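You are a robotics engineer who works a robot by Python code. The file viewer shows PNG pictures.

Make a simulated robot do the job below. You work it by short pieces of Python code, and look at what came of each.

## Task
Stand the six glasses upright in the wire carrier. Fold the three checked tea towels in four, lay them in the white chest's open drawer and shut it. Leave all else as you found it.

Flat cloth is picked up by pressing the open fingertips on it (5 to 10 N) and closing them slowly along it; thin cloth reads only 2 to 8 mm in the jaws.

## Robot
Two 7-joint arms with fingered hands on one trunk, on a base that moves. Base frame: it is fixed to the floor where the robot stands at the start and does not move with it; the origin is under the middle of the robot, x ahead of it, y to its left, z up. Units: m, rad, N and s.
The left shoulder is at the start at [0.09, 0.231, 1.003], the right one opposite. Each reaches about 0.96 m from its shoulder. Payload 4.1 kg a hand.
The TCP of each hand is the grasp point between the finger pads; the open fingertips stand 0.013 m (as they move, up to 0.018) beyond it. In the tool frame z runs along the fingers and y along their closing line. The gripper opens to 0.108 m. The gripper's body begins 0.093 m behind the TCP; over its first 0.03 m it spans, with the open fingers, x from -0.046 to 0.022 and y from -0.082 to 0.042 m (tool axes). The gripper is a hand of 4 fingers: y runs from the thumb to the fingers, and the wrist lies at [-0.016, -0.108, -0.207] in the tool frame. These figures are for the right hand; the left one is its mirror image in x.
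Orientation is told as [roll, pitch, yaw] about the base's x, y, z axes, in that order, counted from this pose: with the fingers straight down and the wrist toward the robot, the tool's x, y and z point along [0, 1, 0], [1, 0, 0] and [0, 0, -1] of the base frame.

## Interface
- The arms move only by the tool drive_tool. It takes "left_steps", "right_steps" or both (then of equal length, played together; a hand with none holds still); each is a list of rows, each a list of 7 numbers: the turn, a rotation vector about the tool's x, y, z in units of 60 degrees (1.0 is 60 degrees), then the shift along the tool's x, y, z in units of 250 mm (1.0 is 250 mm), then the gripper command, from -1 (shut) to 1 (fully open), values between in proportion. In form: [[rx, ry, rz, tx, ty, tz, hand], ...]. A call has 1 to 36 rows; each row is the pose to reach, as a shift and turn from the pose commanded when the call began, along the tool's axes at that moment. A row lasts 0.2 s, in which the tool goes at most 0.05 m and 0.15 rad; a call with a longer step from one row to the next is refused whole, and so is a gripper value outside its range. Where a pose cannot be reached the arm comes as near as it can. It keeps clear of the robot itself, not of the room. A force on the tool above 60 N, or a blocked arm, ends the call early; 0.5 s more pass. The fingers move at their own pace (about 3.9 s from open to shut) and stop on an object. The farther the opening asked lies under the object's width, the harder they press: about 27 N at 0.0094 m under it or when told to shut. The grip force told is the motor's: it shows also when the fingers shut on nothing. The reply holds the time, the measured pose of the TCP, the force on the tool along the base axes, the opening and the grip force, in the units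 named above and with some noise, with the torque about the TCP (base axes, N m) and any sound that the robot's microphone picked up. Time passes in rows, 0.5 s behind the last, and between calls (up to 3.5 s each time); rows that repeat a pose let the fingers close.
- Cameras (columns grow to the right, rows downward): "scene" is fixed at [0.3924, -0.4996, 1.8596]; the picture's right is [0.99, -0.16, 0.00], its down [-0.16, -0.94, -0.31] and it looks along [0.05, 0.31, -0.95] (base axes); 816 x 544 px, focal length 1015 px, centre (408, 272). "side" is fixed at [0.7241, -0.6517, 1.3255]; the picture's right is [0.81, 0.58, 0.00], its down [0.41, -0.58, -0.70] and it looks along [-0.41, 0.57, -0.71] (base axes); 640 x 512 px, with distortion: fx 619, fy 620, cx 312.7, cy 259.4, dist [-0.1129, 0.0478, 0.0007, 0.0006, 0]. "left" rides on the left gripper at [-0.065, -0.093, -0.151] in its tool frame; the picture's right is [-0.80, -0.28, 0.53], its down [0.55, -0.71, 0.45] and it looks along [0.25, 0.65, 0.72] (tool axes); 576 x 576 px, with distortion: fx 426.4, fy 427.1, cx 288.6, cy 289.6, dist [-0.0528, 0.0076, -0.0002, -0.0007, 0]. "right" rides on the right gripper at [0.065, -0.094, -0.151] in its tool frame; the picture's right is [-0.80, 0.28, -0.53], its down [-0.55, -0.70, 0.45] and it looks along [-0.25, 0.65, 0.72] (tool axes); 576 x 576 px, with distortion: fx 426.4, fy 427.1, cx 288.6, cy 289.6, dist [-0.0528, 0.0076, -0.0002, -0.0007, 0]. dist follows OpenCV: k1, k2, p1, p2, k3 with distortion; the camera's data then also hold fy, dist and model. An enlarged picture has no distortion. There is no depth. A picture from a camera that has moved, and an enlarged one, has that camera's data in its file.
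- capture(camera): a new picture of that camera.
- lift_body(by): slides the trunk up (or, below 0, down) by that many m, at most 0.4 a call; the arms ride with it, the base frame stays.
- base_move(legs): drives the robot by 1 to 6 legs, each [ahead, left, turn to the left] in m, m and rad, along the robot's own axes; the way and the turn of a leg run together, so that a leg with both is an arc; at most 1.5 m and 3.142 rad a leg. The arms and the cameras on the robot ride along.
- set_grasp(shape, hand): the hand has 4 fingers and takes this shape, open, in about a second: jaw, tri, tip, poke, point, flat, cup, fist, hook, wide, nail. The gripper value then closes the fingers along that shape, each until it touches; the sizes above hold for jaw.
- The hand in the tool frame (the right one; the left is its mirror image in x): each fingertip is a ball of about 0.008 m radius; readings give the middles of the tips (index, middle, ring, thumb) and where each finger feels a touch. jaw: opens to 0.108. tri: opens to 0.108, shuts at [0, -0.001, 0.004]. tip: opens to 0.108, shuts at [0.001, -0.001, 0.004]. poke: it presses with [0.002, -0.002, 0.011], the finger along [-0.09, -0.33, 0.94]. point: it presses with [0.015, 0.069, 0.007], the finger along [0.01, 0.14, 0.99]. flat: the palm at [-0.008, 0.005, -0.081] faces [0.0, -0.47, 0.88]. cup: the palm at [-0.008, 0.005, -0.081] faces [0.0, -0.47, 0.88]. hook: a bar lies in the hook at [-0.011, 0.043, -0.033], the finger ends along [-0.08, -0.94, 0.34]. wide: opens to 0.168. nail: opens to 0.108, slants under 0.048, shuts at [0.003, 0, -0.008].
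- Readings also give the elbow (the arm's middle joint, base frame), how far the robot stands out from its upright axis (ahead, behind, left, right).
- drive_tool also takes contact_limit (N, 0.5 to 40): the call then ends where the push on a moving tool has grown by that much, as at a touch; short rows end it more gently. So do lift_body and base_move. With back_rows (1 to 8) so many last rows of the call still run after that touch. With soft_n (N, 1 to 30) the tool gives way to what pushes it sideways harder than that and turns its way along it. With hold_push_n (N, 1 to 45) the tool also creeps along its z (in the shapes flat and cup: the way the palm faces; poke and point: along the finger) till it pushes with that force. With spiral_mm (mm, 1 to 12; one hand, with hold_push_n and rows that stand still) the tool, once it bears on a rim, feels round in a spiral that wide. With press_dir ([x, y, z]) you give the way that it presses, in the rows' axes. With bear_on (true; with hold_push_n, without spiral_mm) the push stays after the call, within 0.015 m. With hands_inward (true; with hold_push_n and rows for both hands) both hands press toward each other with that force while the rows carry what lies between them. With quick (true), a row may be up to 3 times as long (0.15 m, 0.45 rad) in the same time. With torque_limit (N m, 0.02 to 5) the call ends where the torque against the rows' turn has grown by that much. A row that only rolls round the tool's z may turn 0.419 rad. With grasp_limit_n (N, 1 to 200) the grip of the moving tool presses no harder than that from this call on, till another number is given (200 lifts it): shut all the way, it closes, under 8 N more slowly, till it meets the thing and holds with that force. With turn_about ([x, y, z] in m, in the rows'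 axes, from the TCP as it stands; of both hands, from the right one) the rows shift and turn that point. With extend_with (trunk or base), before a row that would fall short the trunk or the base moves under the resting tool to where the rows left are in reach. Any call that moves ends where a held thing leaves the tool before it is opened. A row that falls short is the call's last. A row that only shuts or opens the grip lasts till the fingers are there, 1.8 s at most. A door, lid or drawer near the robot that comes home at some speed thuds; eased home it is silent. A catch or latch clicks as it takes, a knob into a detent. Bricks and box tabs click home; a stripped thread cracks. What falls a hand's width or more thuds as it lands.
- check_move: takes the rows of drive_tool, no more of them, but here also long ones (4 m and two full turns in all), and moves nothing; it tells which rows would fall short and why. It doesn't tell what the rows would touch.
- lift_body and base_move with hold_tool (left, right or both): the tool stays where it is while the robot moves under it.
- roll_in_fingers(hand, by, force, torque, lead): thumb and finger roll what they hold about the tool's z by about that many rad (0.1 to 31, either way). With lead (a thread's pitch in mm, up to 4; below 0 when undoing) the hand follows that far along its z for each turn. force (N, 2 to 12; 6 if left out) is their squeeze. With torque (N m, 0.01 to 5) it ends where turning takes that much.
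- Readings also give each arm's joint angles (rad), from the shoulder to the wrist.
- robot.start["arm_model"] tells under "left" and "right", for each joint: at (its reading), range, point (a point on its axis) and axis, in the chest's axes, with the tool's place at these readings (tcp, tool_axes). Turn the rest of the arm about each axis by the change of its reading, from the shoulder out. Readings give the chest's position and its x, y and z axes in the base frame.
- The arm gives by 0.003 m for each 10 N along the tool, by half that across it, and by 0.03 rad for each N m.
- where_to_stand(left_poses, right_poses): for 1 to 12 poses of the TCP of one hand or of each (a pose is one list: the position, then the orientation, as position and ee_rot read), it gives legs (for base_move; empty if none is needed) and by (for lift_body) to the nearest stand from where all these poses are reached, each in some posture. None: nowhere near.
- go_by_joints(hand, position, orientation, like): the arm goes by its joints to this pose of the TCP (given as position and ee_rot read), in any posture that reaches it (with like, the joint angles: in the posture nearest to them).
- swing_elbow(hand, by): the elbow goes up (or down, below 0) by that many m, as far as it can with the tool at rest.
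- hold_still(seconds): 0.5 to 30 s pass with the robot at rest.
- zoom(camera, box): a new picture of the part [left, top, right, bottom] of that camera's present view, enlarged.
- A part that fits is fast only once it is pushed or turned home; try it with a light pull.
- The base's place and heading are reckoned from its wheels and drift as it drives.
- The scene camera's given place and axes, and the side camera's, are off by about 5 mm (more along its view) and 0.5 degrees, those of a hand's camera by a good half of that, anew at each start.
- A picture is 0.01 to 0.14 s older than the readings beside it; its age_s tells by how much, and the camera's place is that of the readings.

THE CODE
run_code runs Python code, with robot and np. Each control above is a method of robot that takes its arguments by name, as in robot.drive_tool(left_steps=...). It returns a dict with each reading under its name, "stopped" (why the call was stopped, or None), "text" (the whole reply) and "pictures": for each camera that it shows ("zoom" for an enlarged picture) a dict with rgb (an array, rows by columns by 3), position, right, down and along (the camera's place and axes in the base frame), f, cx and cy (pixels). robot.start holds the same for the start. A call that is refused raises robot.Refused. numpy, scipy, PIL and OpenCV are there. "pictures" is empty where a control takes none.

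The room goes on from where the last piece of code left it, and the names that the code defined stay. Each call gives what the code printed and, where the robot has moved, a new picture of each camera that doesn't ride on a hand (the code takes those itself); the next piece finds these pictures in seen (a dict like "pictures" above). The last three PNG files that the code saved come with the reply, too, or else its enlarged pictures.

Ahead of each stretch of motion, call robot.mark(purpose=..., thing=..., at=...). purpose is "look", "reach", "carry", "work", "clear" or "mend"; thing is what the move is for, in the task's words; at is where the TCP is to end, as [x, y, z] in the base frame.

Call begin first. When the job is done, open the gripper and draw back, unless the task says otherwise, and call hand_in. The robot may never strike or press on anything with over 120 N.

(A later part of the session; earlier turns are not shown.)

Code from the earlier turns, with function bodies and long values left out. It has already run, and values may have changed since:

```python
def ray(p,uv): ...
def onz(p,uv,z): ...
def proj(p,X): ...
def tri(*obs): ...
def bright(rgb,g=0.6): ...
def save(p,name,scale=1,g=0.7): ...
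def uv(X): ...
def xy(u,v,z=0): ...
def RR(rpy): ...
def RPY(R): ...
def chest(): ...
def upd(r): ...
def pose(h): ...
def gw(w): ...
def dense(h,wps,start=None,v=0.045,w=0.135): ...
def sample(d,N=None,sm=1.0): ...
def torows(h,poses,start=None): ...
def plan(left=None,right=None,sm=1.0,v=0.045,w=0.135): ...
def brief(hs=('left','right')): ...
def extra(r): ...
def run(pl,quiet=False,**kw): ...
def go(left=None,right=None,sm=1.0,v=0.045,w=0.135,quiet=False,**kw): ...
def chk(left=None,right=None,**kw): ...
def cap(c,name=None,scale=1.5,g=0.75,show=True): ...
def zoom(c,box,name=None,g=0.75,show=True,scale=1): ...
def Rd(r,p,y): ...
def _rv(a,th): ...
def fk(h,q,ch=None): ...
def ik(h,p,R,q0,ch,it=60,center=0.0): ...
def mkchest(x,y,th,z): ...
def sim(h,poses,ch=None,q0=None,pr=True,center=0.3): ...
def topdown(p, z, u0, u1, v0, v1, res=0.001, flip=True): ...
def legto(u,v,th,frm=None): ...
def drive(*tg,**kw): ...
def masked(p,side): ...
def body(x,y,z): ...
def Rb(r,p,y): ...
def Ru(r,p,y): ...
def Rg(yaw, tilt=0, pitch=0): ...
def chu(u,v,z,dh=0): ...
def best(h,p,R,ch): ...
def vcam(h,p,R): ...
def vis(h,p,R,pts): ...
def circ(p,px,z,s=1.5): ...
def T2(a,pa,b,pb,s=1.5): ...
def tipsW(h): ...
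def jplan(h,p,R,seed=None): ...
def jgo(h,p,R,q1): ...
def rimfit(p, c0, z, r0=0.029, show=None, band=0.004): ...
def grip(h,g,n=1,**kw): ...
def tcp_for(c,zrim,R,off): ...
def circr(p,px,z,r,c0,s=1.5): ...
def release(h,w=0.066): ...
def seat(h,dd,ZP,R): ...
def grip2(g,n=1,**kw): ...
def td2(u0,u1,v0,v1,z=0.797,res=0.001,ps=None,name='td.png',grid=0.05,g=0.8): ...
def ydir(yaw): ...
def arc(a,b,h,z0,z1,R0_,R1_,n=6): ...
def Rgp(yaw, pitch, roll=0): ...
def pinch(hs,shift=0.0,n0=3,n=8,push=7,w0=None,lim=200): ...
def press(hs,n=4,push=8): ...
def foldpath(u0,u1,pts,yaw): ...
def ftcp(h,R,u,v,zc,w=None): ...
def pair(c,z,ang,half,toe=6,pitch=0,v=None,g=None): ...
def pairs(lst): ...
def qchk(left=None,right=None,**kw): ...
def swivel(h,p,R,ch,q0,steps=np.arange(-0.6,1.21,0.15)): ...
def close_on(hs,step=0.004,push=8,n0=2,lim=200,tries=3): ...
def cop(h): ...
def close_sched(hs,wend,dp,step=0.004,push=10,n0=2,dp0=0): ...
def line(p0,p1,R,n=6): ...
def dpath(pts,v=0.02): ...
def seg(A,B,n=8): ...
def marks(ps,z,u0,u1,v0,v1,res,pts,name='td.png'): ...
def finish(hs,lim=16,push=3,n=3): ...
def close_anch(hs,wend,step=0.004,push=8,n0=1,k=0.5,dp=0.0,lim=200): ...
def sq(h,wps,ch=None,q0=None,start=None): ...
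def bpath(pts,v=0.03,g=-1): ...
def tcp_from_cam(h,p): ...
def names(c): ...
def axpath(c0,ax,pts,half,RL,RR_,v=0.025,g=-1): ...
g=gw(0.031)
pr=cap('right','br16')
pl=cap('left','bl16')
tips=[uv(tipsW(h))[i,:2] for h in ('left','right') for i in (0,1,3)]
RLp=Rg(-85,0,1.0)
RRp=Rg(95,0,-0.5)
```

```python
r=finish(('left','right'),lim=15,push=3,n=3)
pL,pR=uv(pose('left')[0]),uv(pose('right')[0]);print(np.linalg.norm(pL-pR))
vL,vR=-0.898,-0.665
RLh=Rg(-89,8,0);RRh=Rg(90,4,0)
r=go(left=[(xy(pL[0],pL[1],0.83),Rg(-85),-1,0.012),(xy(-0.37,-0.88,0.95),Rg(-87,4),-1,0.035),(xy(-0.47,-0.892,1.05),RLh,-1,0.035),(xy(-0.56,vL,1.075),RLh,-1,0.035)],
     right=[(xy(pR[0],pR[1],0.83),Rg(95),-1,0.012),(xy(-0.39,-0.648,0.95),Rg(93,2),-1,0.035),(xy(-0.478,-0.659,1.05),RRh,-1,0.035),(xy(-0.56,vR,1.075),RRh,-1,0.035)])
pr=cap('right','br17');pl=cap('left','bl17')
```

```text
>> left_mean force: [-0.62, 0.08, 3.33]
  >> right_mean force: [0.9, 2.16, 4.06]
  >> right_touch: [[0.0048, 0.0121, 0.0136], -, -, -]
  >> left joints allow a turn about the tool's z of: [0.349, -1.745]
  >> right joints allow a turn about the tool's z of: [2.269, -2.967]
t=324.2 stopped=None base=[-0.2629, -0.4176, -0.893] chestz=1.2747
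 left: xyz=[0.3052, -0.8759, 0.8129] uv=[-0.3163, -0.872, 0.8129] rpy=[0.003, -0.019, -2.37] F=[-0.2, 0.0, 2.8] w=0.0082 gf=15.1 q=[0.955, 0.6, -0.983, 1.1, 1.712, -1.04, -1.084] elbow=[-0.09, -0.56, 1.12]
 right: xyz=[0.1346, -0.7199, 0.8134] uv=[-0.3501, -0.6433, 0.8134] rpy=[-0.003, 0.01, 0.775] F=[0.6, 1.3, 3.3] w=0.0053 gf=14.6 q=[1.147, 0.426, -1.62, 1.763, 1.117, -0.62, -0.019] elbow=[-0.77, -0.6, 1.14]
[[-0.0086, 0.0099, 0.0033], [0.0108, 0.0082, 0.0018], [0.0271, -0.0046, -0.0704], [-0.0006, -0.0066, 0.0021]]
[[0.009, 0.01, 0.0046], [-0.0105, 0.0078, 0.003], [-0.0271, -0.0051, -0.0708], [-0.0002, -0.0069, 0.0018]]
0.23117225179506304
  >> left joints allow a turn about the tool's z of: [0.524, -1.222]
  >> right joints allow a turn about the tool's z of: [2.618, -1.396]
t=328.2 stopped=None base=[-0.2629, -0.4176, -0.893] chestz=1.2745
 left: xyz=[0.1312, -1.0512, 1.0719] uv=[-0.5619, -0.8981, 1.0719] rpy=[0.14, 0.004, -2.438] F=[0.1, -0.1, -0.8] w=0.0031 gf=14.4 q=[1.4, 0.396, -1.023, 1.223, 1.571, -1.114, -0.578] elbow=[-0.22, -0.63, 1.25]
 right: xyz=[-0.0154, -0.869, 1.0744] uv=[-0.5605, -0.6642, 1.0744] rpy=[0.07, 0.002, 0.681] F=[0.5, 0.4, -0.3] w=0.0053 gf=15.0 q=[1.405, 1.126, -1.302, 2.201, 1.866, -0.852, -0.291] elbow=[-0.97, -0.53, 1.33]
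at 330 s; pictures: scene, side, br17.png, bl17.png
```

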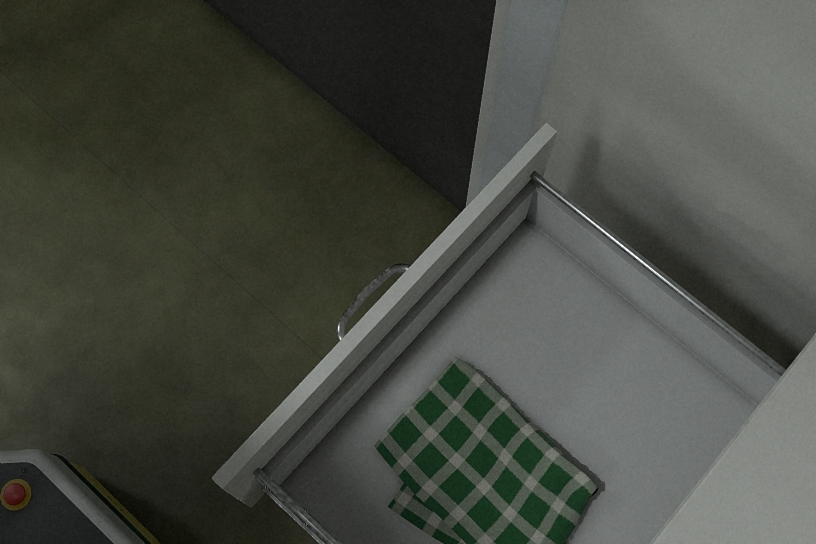

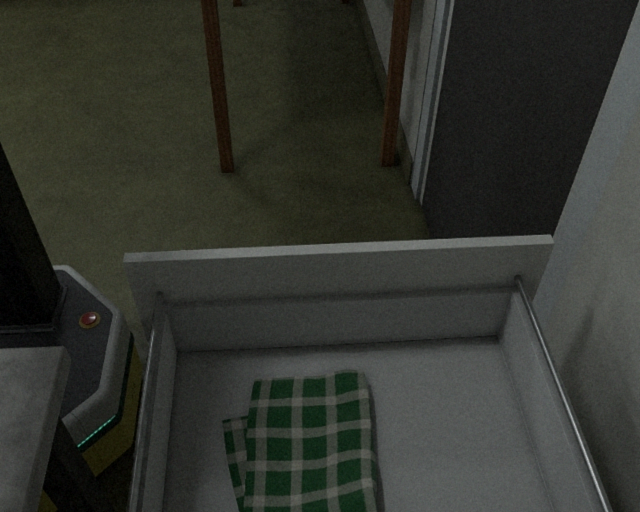

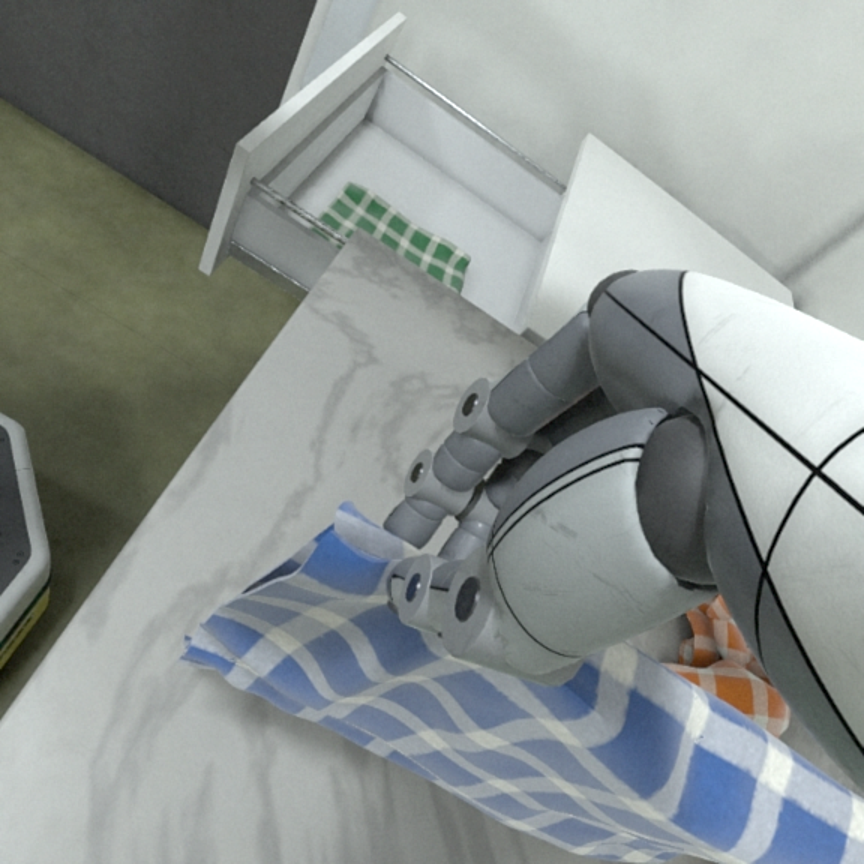

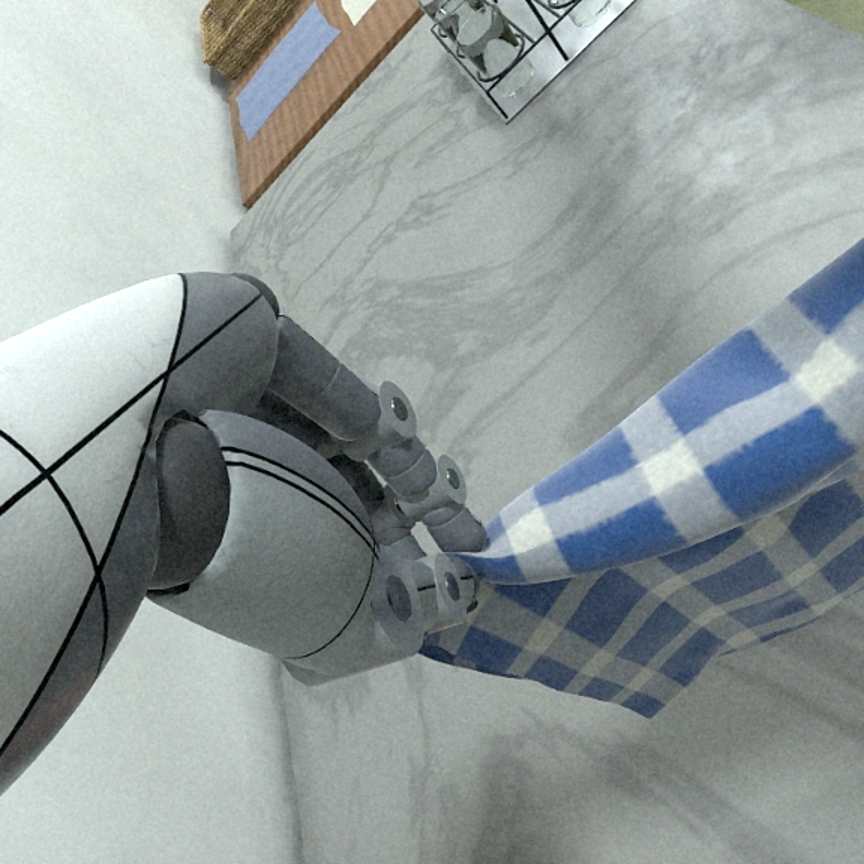

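```python
z=zoom('right',[110,340,430,576],'zr',scale=1.7);z=zoom('left',[300,280,576,500],'zl',scale=1.6,g=0.6)
for z_ in (0.84,0.87): print(uv(onz(pr,np.array([182,658])/1.5,z_)).round(3),uv(onz(pl,np.array([650,716])/1.5,z_)).round(3))
```

```text
[-0.552 -0.626  0.84 ] [-0.55  -0.943  0.84 ]
[-0.559 -0.625  0.87 ] [-0.544 -0.932  0.87 ]
at 330 s; pictures: zr.png, zl.png
```

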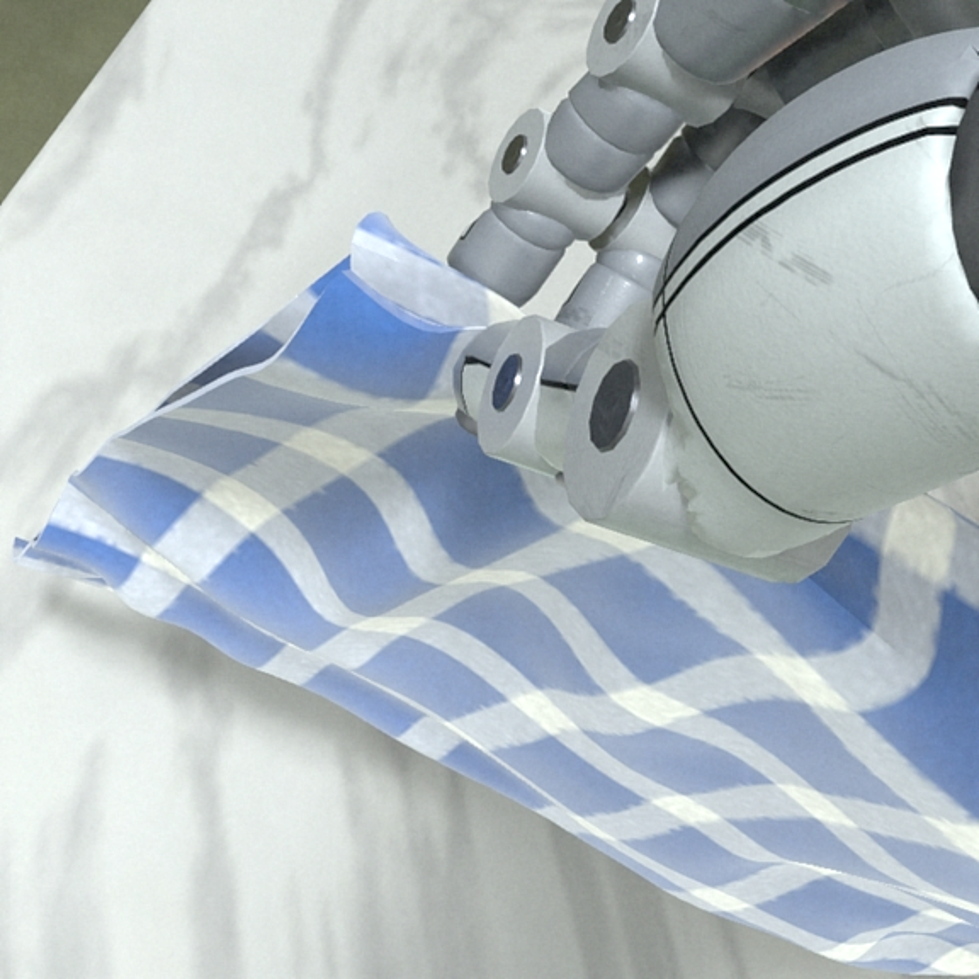

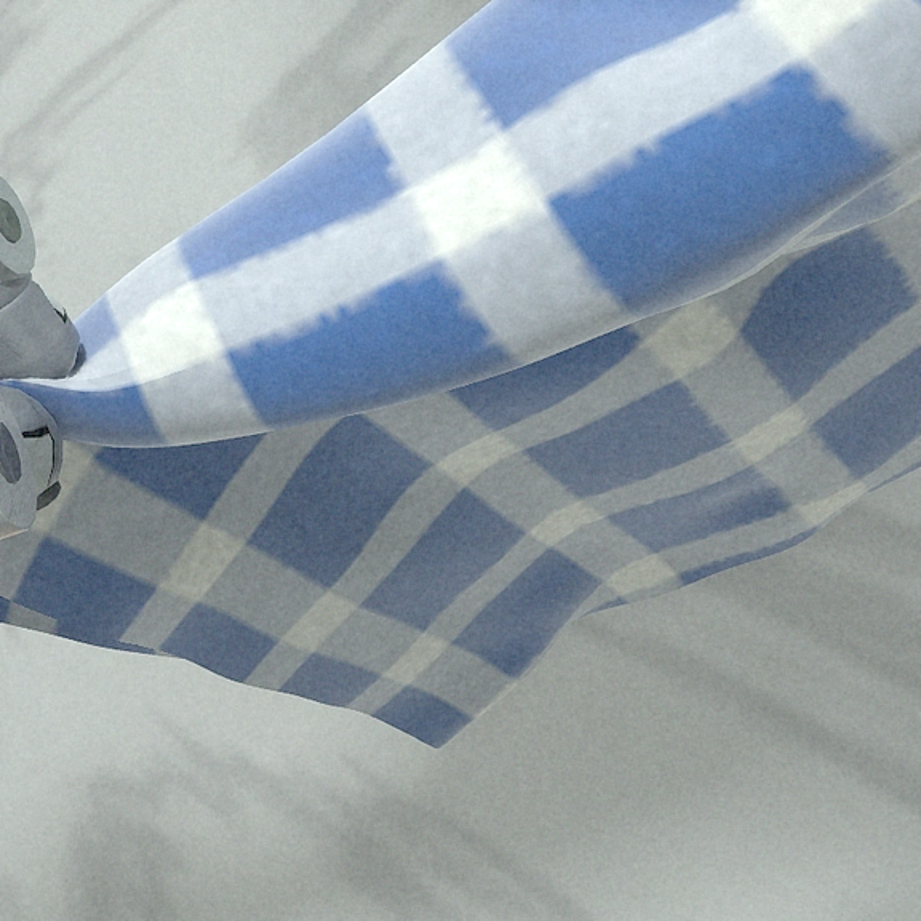

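```python
vL,vR=-0.903,-0.662
def lay(pts,v=0.028,g=-1,yl=-90,yr=90,tl=8,tr=4,n=0):
    return dict(left=[(xy(u,vL,z_),Rg(yl,tl,p_),g,v,n) for u,z_,p_ in pts],right=[(xy(u,vR,z_),Rg(yr,tr,-p_),g,v,n) for u,z_,p_ in pts])
r=go(**lay([(-0.565,1.04,3),(-0.50,1.012,6),(-0.44,0.975,9),(-0.37,0.915,12),(-0.32,0.86,14),(-0.295,0.828,15)]))
pr=cap('right','br18');pl=cap('left','bl18')
td2(-0.62,-0.24,-1.0,-0.58,z=0.805,res=0.0007,ps=[pl,pr])
```

```text
>> left joints allow a turn about the tool's z of: [0.175, -0.698]
  >> right joints allow a turn about the tool's z of: [2.094, -0.873]
t=334.7 stopped=None base=[-0.2629, -0.4176, -0.893] chestz=1.2744
 left: xyz=[0.3421, -0.8865, 0.8281] uv=[-0.2943, -0.9035, 0.8281] rpy=[0.138, -0.256, -2.494] F=[-0.4, 0.5, -1.4] w=0.0034 gf=15.0 q=[0.935, 0.538, -0.712, 0.82, 1.871, -1.189, -1.576] elbow=[-0.11, -0.56, 1.11]
 right: xyz=[0.1898, -0.6994, 0.8282] uv=[-0.2943, -0.6622, 0.8282] rpy=[0.073, 0.262, 0.703] F=[-1.6, 1.3, -1.2] w=0.005 gf=15.5 q=[1.323, 0.176, -1.621, 1.497, 1.36, -0.846, 0.045] elbow=[-0.66, -0.61, 1.18]
at 335 s; pictures: scene, side, br18.png, bl18.png, td.png
```

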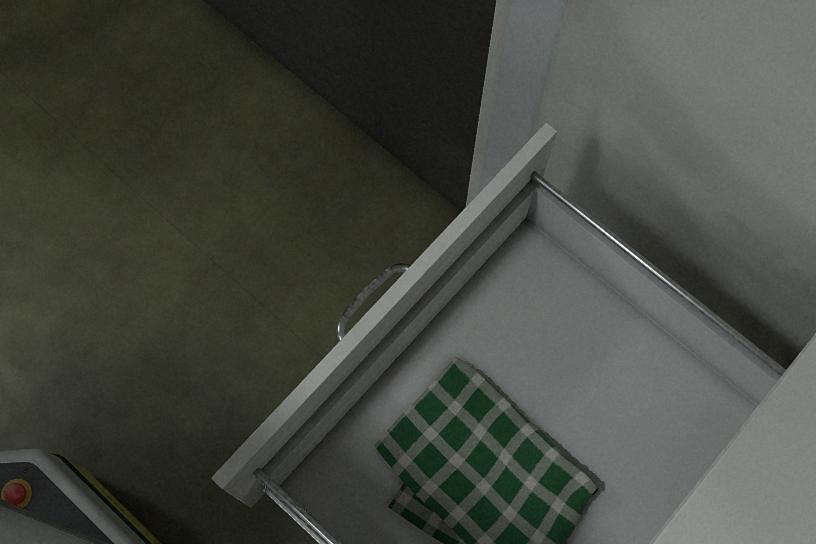

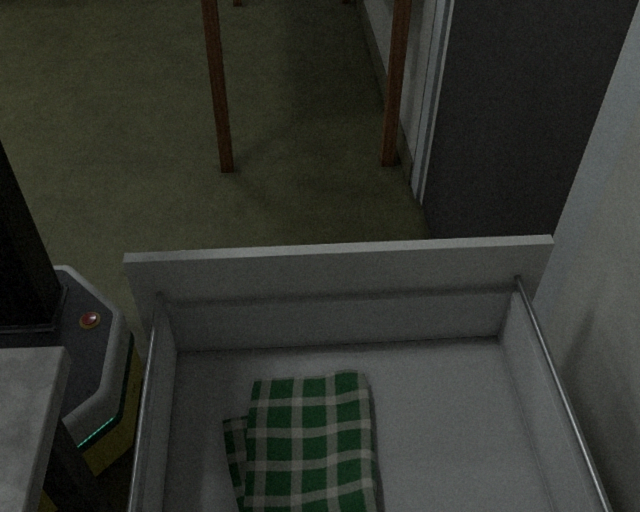

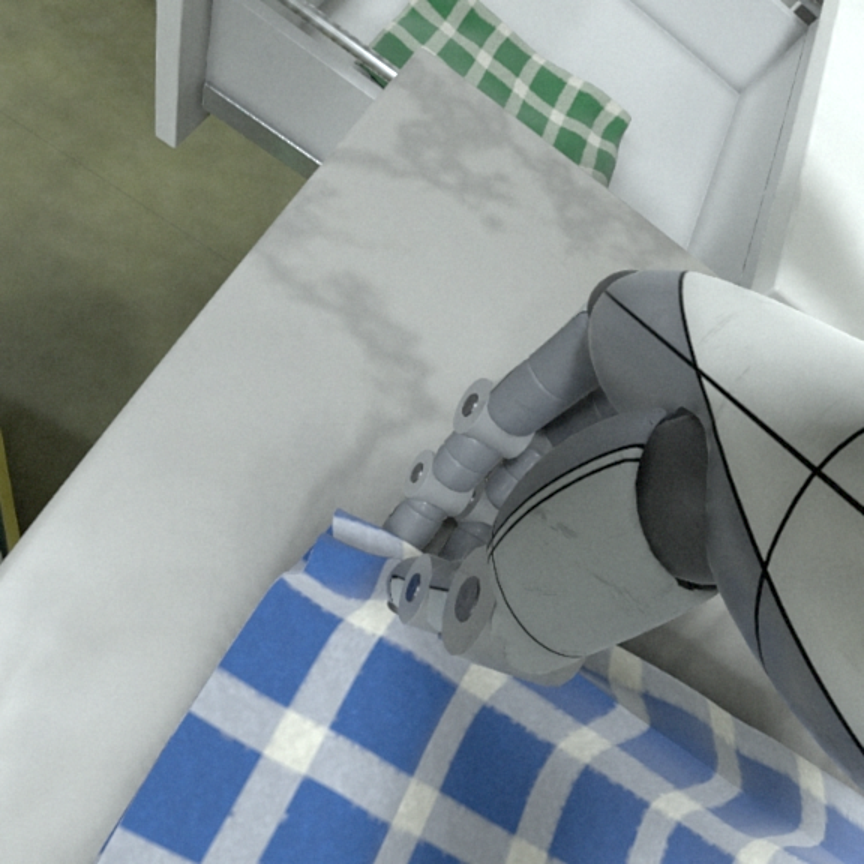

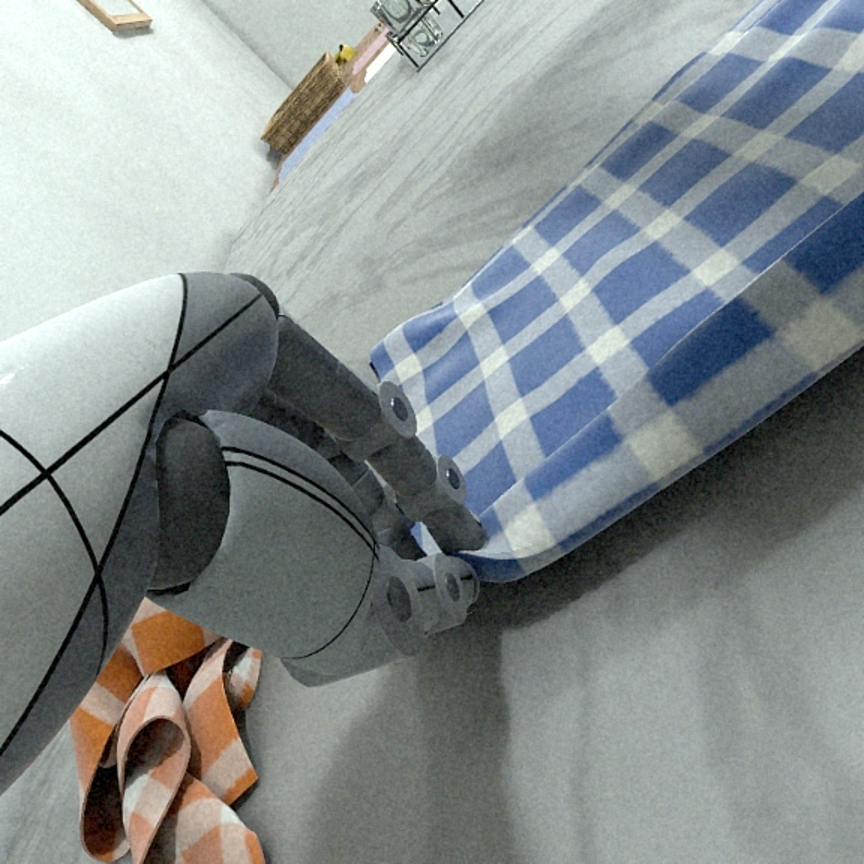

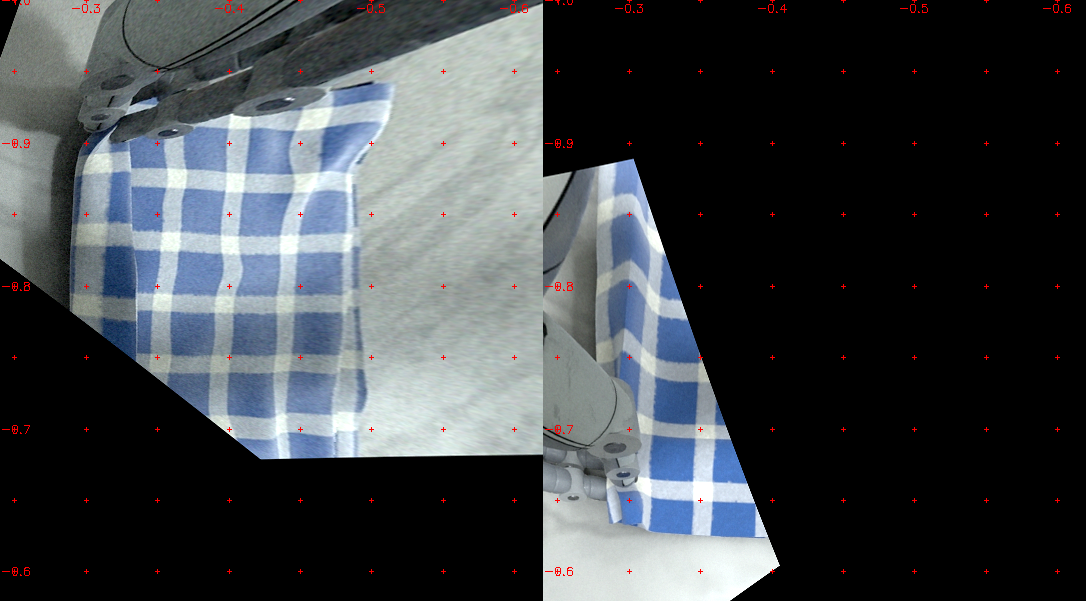

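```python
robot.mark(purpose='clear',thing='blue checked tea towel',at=list(map(float,xy(-0.27,-0.9,0.87))))
g=gw(0.036)
w1=lay([(-0.277,0.826,15)],v=0.02,g=g,n=6);w2=lay([(-0.262,0.865,12)],v=0.02,g=g)
r=go(left=w1['left']+w2['left'],right=w1['right']+w2['right'],quiet=True);print(r['stopped'])
robot.mark(purpose='reach',thing='blue checked tea towel',at=list(map(float,xy(-0.31,-0.785,0.814))))
g=gw(0.07)
wl=[(xy(-0.26,-0.86,0.93),Rg(-60,4,5),g),(xy(-0.295,-0.76,0.93),Rg(-15),g)]
wr=[(xy(-0.40,-0.68,0.93),Rg(60,2,-5),g),(xy(-0.465,-0.76,0.93),Rg(15),g)]
print(qchk(left=wl,right=wr))
P=plan(wl,wr);sim('left',P['left'],center=0);sim('right',P['right'],center=0)
r=go(left=wl,right=wr)
pr=cap('right','br19');pl=cap('left','bl19')
td2(-0.58,-0.2,-1.0,-0.58,z=0.805,res=0.0007,ps=[pl,pr])
```

```text
>> left joints allow a turn about the tool's z of: [0.349, -0.698]
  >> right joints allow a turn about the tool's z of: [2.094, -0.873]
None
(True, '')
left maxerr 0.0000 minmargin 0.39 endmargin 0.39 q [ 0.66  0.88 -0.94  2.13  0.51 -1.29  1.  ] elbow uv [ 0.03 -0.47  1.09] max u elbow 0.04
right maxerr 0.0000 minmargin 0.48 endmargin 0.53 q [ 1.1   0.62 -1.42  1.98  0.5  -1.31  1.46] elbow uv [-0.84 -0.58  1.16] max u elbow -0.66
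  >> left joints allow a turn about the tool's z of: [4.014, -1.047]
  >> right joints allow a turn about the tool's z of: [1.222, -1.047]
t=340.7 stopped=None base=[-0.2629, -0.4176, -0.893] chestz=1.2739
 left: xyz=[0.2513, -0.7759, 0.9305] uv=[-0.2949, -0.7604, 0.9305] rpy=[-0.002, 0.004, -1.15] F=[0.2, -0.3, -0.6] w=0.0715 gf=0.0 q=[0.632, 0.867, -0.899, 2.131, 0.513, -1.304, 0.97] elbow=[0.02, -0.46, 1.08]
 right: xyz=[0.118, -0.8821, 0.9294] uv=[-0.4654, -0.7586, 0.9294] rpy=[0.003, -0.005, -0.628] F=[1.4, 2.3, 0.4] w=0.0696 gf=0.0 q=[1.08, 0.613, -1.4, 1.988, 0.483, -1.333, 1.447] elbow=[-0.84, -0.58, 1.15]
at 341 s; pictures: scene, side, br19.png, bl19.png, td.png
```

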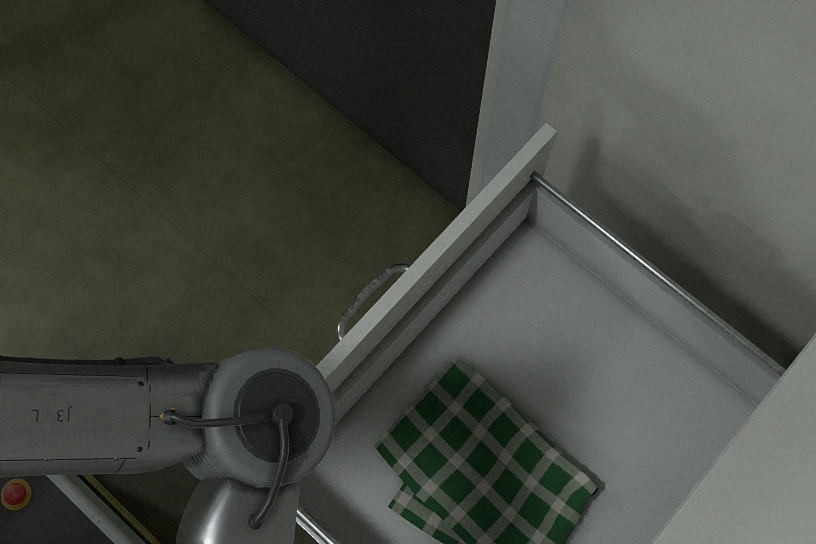

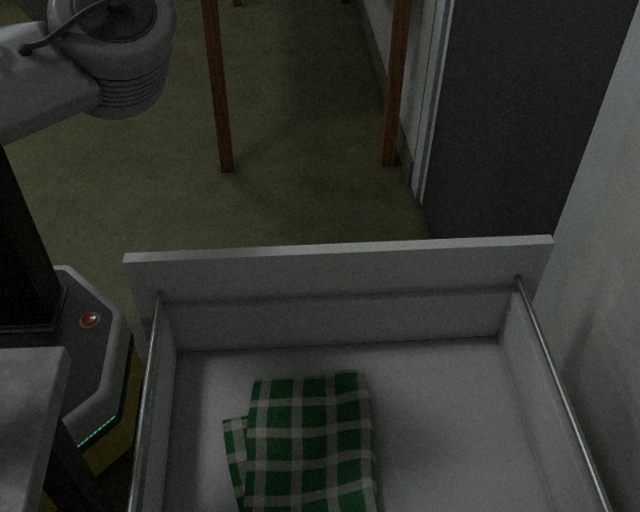

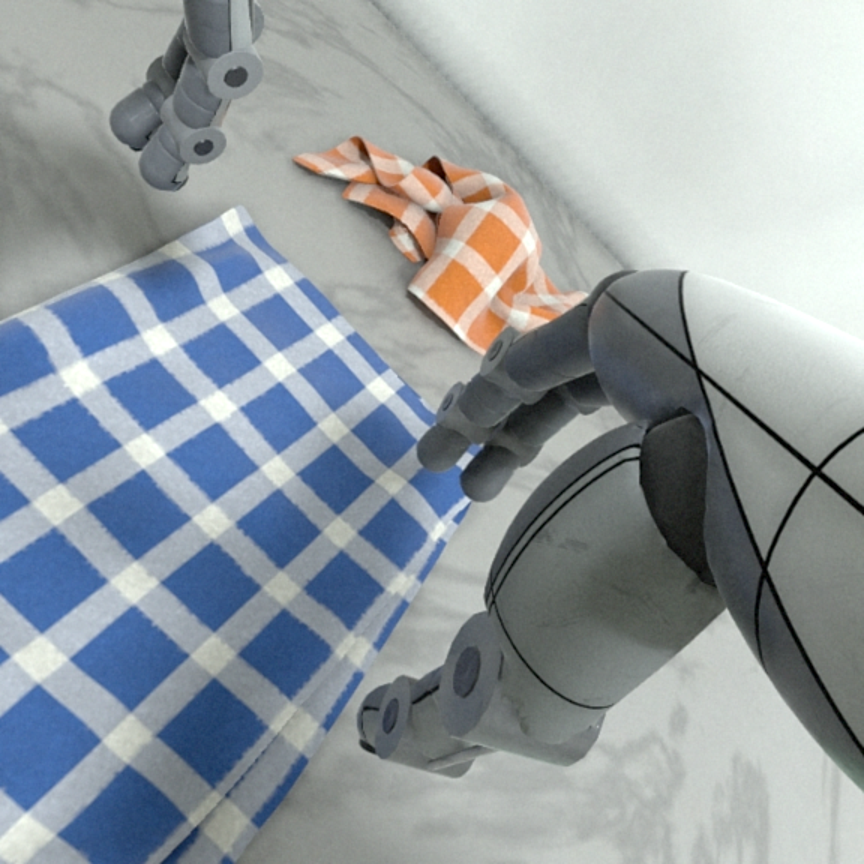

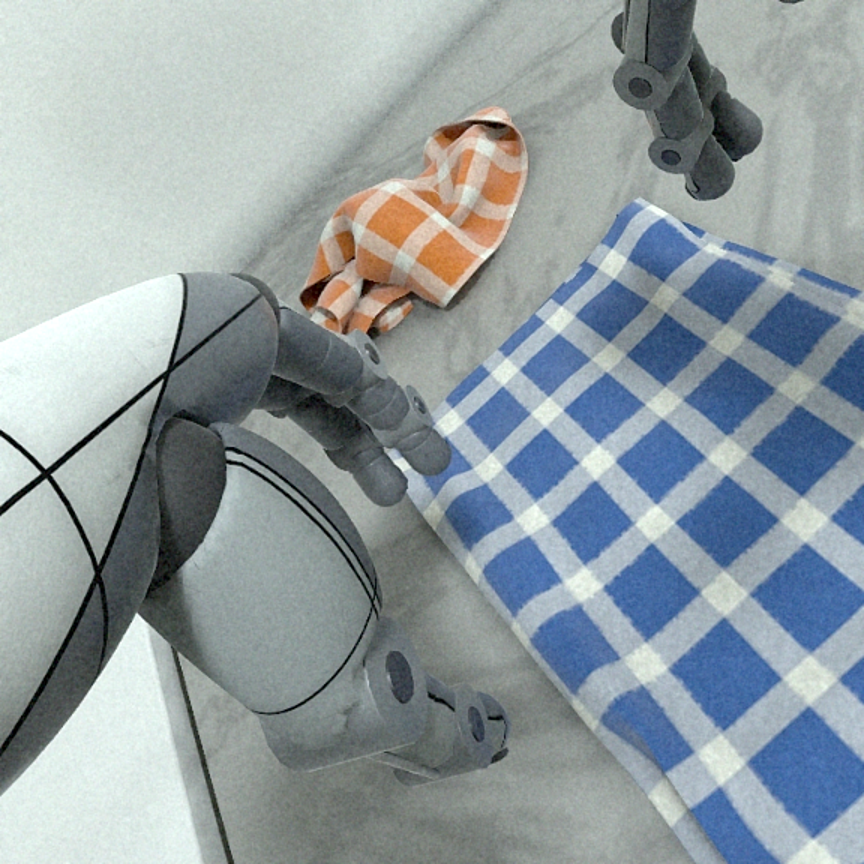

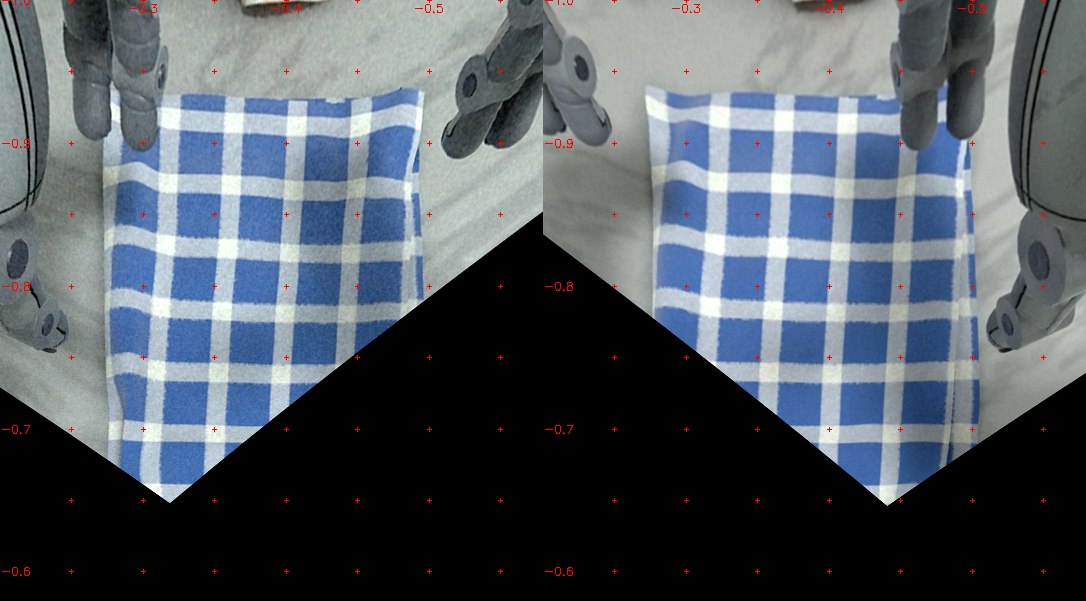

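```python
RLp=Rg(-13,0,0.3);RRp=Rg(13,0,0.3);g=gw(0.07)
r=go(left=[(xy(-0.307,-0.783,0.87),RLp,g),(xy(-0.307,-0.783,0.828),RLp,g,0.03),(xy(-0.307,-0.783,0.8148),RLp,g,0.012)],right=[(xy(-0.457,-0.780,0.87),RRp,g),(xy(-0.457,-0.780,0.828),RRp,g,0.03),(xy(-0.457,-0.780,0.8148),RRp,g,0.012)],quiet=True)
press(('left','right'),n=4,push=10);print(cop('left'),cop('right'))
robot.mark(purpose='work',thing='blue checked tea towel',at=list(map(float,xy(-0.303,-0.765,0.813))))
r=close_anch(('left','right'),0.022,push=10,k=0.35)
pr=cap('right','br20');pl=cap('left','bl20')
td2(-0.58,-0.2,-1.0,-0.58,z=0.805,res=0.0007,ps=[pl,pr])
```

```text
>> left joints allow a turn about the tool's z of: [3.84, -0.524]
  >> right joints allow a turn about the tool's z of: [0.873, -1.047]
  >> left_mean force: [-0.16, 0.92, 7.92]
  >> right_mean force: [0.13, 0.33, 9.3]
  >> left joints allow a turn about the tool's z of: [3.84, -0.524]
  >> right joints allow a turn about the tool's z of: [0.873, -1.047]
t=343.5 stopped=None base=[-0.2629, -0.4176, -0.893] chestz=1.2742
 left: xyz=[0.2552, -0.8016, 0.8131] uv=[-0.3081, -0.7828, 0.8131] rpy=[0.0, -0.016, -1.117] F=[-0.1, 1.0, 9.6] w=0.0677 gf=0.1 q=[0.543, 0.714, -0.991, 1.827, 0.302, -1.082, 0.974] elbow=[-0.02, -0.44, 1.03]
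 right: xyz=[0.1386, -0.8938, 0.8136] uv=[-0.4568, -0.7807, 0.8136] rpy=[0.002, -0.007, -0.665] F=[-0.7, 0.9, 12.1] w=0.0701 gf=0.1 q=[0.956, 0.482, -1.482, 1.672, 0.325, -1.143, 1.463] elbow=[-0.81, -0.56, 1.09]
[[-0.3266, -0.8228, 0.8093], [-0.3069, -0.8264, 0.8105], [-0.2796, -0.7801, 0.8728], [-0.2931, -0.7414, 0.8107]]
[[-0.4388, -0.8203, 0.8097], [-0.456, -0.8238, 0.8105], [-0.4856, -0.7791, 0.8736], [-0.4714, -0.7386, 0.8105]]
(array([0.027, 0.006]), np.float64(9.6)) (array([-0.011,  0.002]), np.float64(12.1))
  >> left joints allow a turn about the tool's z of: [3.84, -0.698]
  >> right joints allow a turn about the tool's z of: [0.873, -1.222]
t=346.8 stopped=None base=[-0.2629, -0.4176, -0.893] chestz=1.2743
 left: xyz=[0.2479, -0.7893, 0.8128] uv=[-0.306, -0.7686, 0.8128] rpy=[-0.009, -0.019, -1.119] F=[-1.1, -4.5, 11.0] w=0.0163 gf=1.9 q=[0.51, 0.73, -0.988, 1.871, 0.283, -1.086, 0.984] elbow=[-0.01, -0.43, 1.03]
 right: xyz=[0.1269, -0.8826, 0.8129] uv=[-0.4588, -0.7646, 0.8129] rpy=[0.007, -0.014, -0.661] F=[4.0, -0.5, 12.0] w=0.0187 gf=1.6 q=[0.93, 0.497, -1.484, 1.724, 0.288, -1.168, 1.48] elbow=[-0.82, -0.55, 1.08]
left (array([-0.002,  0.004]), np.float64(11.0)) [[-0.0097, 0.0141, 0.0033], [0.0093, 0.0142, 0.0034], [0.0268, -0.0053, -0.0694], [-0.001, -0.0091, 0.0009]]
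right (array([0.017, 0.004]), np.float64(12.0)) [[0.0098, 0.0162, 0.0045], [-0.01, 0.0163, 0.0031], [-0.0271, -0.0055, -0.0686], [0.001, -0.01, 0.0018]]
at 347 s; pictures: scene, side, br20.png, bl20.png, td.png
```

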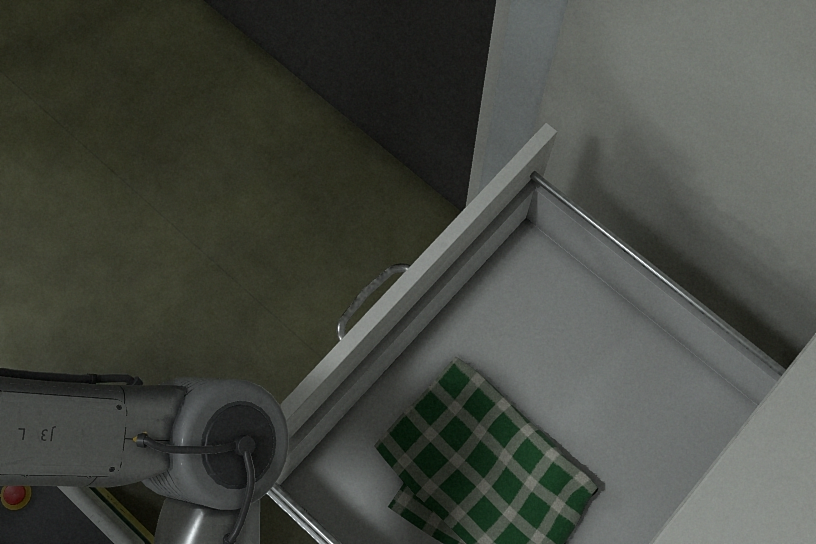

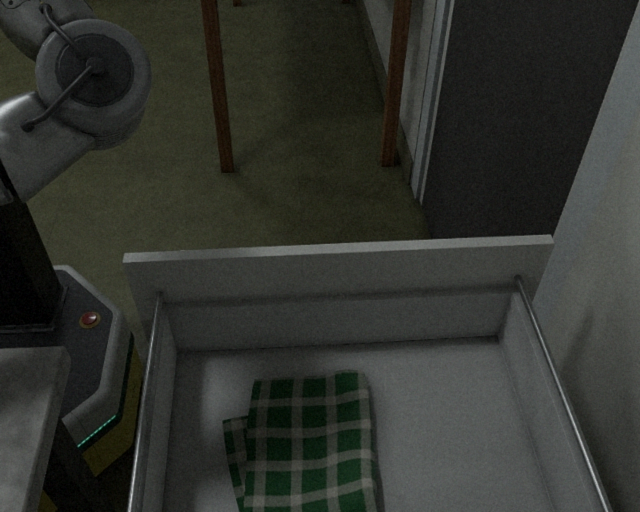

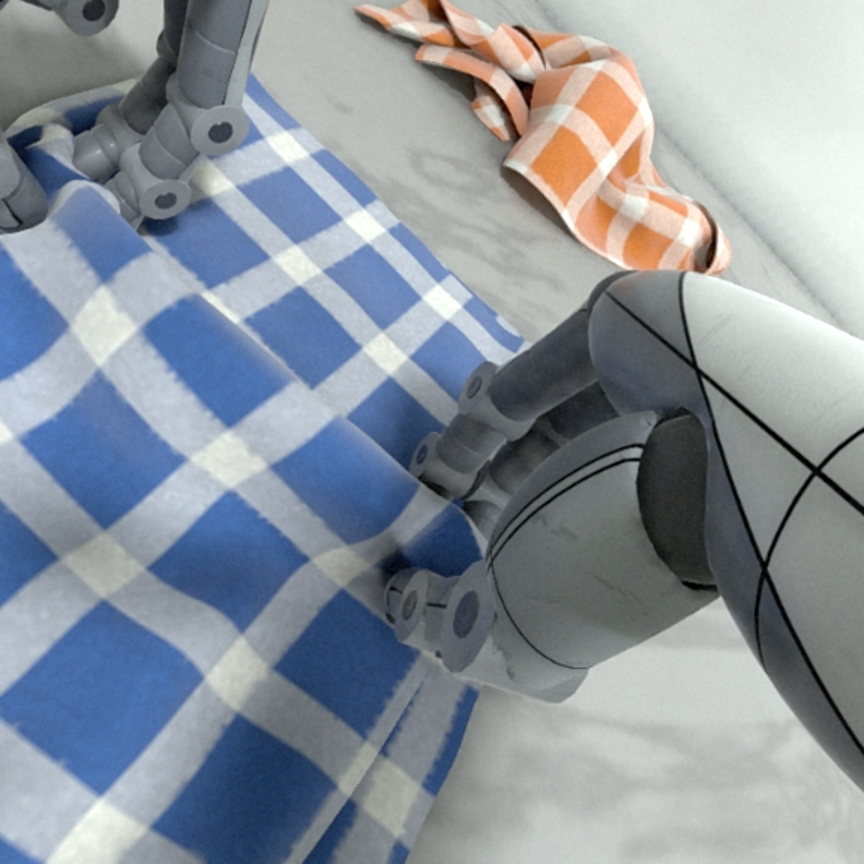

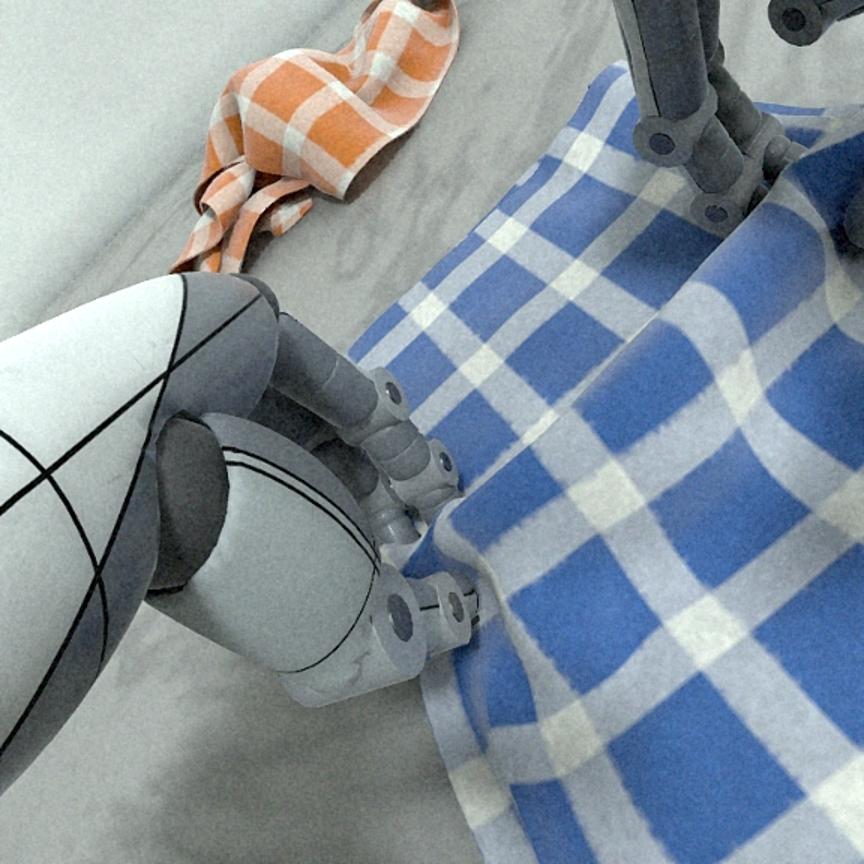

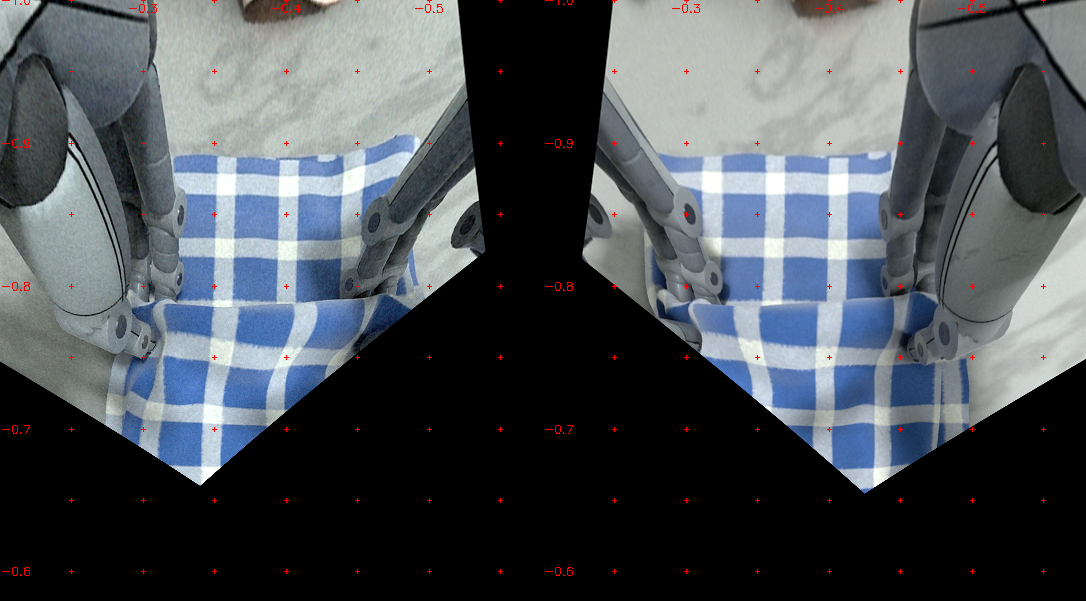

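```python
r=finish(('left','right'),lim=18,push=4,n=4)
pL,pR=uv(pose('left')[0]),uv(pose('right')[0]);print(np.linalg.norm(pL-pR))
r=go(left=[(xy(pL[0],pL[1],0.83),Rg(-13),-1,0.012),(xy(-0.304,-0.768,0.90),Rg(-13),-1,0.025),(xy(-0.303,-0.768,1.0),Rg(-13,0,-8),-1,0.035)],
     right=[(xy(pR[0],pR[1],0.83),Rg(13),-1,0.012),(xy(-0.459,-0.766,0.90),Rg(13),-1,0.025),(xy(-0.460,-0.768,1.0),Rg(13,0,-8),-1,0.035)])
pr=cap('right','br21');pl=cap('left','bl21')
```

```text
>> left_mean force: [-2.19, -2.79, 5.1]
  >> right_mean force: [3.71, 2.85, 4.76]
  >> left joints allow a turn about the tool's z of: [3.84, -0.698]
  >> right joints allow a turn about the tool's z of: [0.873, -1.222]
t=348.4 stopped=None base=[-0.2629, -0.4176, -0.893] chestz=1.2742
 left: xyz=[0.2476, -0.7876, 0.8138] uv=[-0.3052, -0.7671, 0.8138] rpy=[-0.007, -0.01, -1.119] F=[-1.9, -2.4, 4.8] w=0.0079 gf=17.8 q=[0.513, 0.733, -0.986, 1.88, 0.29, -1.098, 0.983] elbow=[-0.01, -0.43, 1.03]
 right: xyz=[0.1254, -0.8825, 0.8136] uv=[-0.4599, -0.7636, 0.8136] rpy=[0.005, -0.005, -0.661] F=[3.0, 3.4, 5.5] w=0.0106 gf=17.8 q=[0.932, 0.501, -1.482, 1.733, 0.297, -1.175, 1.477] elbow=[-0.82, -0.55, 1.08]
[[-0.0099, 0.0113, 0.0044], [0.0099, 0.01, 0.0036], [0.0268, -0.0051, -0.0709], [-0.0021, -0.0062, 0.0004]]
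[[0.0097, 0.013, 0.0039], [-0.0099, 0.0115, 0.0018], [-0.0269, -0.0047, -0.0701], [0.0018, -0.0038, 0.0006]]
0.15472197646100566
  >> left joints allow a turn about the tool's z of: [3.84, -0.698]
  >> right joints allow a turn about the tool's z of: [0.873, -3.84]
t=350.7 stopped=None base=[-0.2629, -0.4176, -0.893] chestz=1.2746
 left: xyz=[0.2497, -0.7867, 0.9972] uv=[-0.303, -0.7678, 0.9972] rpy=[0.002, 0.141, -1.11] F=[-0.7, -0.7, -1.8] w=0.0067 gf=18.7 q=[0.805, 0.845, -0.824, 2.124, 0.784, -1.543, 0.981] elbow=[0.0, -0.51, 1.12]
 right: xyz=[0.1283, -0.8858, 0.9969] uv=[-0.4597, -0.768, 0.9969] rpy=[-0.002, 0.141, -0.663] F=[0.7, 0.0, -1.3] w=0.005 gf=18.2 q=[1.215, 0.599, -1.269, 1.962, 0.819, -1.461, 1.372] elbow=[-0.82, -0.6, 1.2]
at 352 s; pictures: scene, side, br21.png, bl21.png
```

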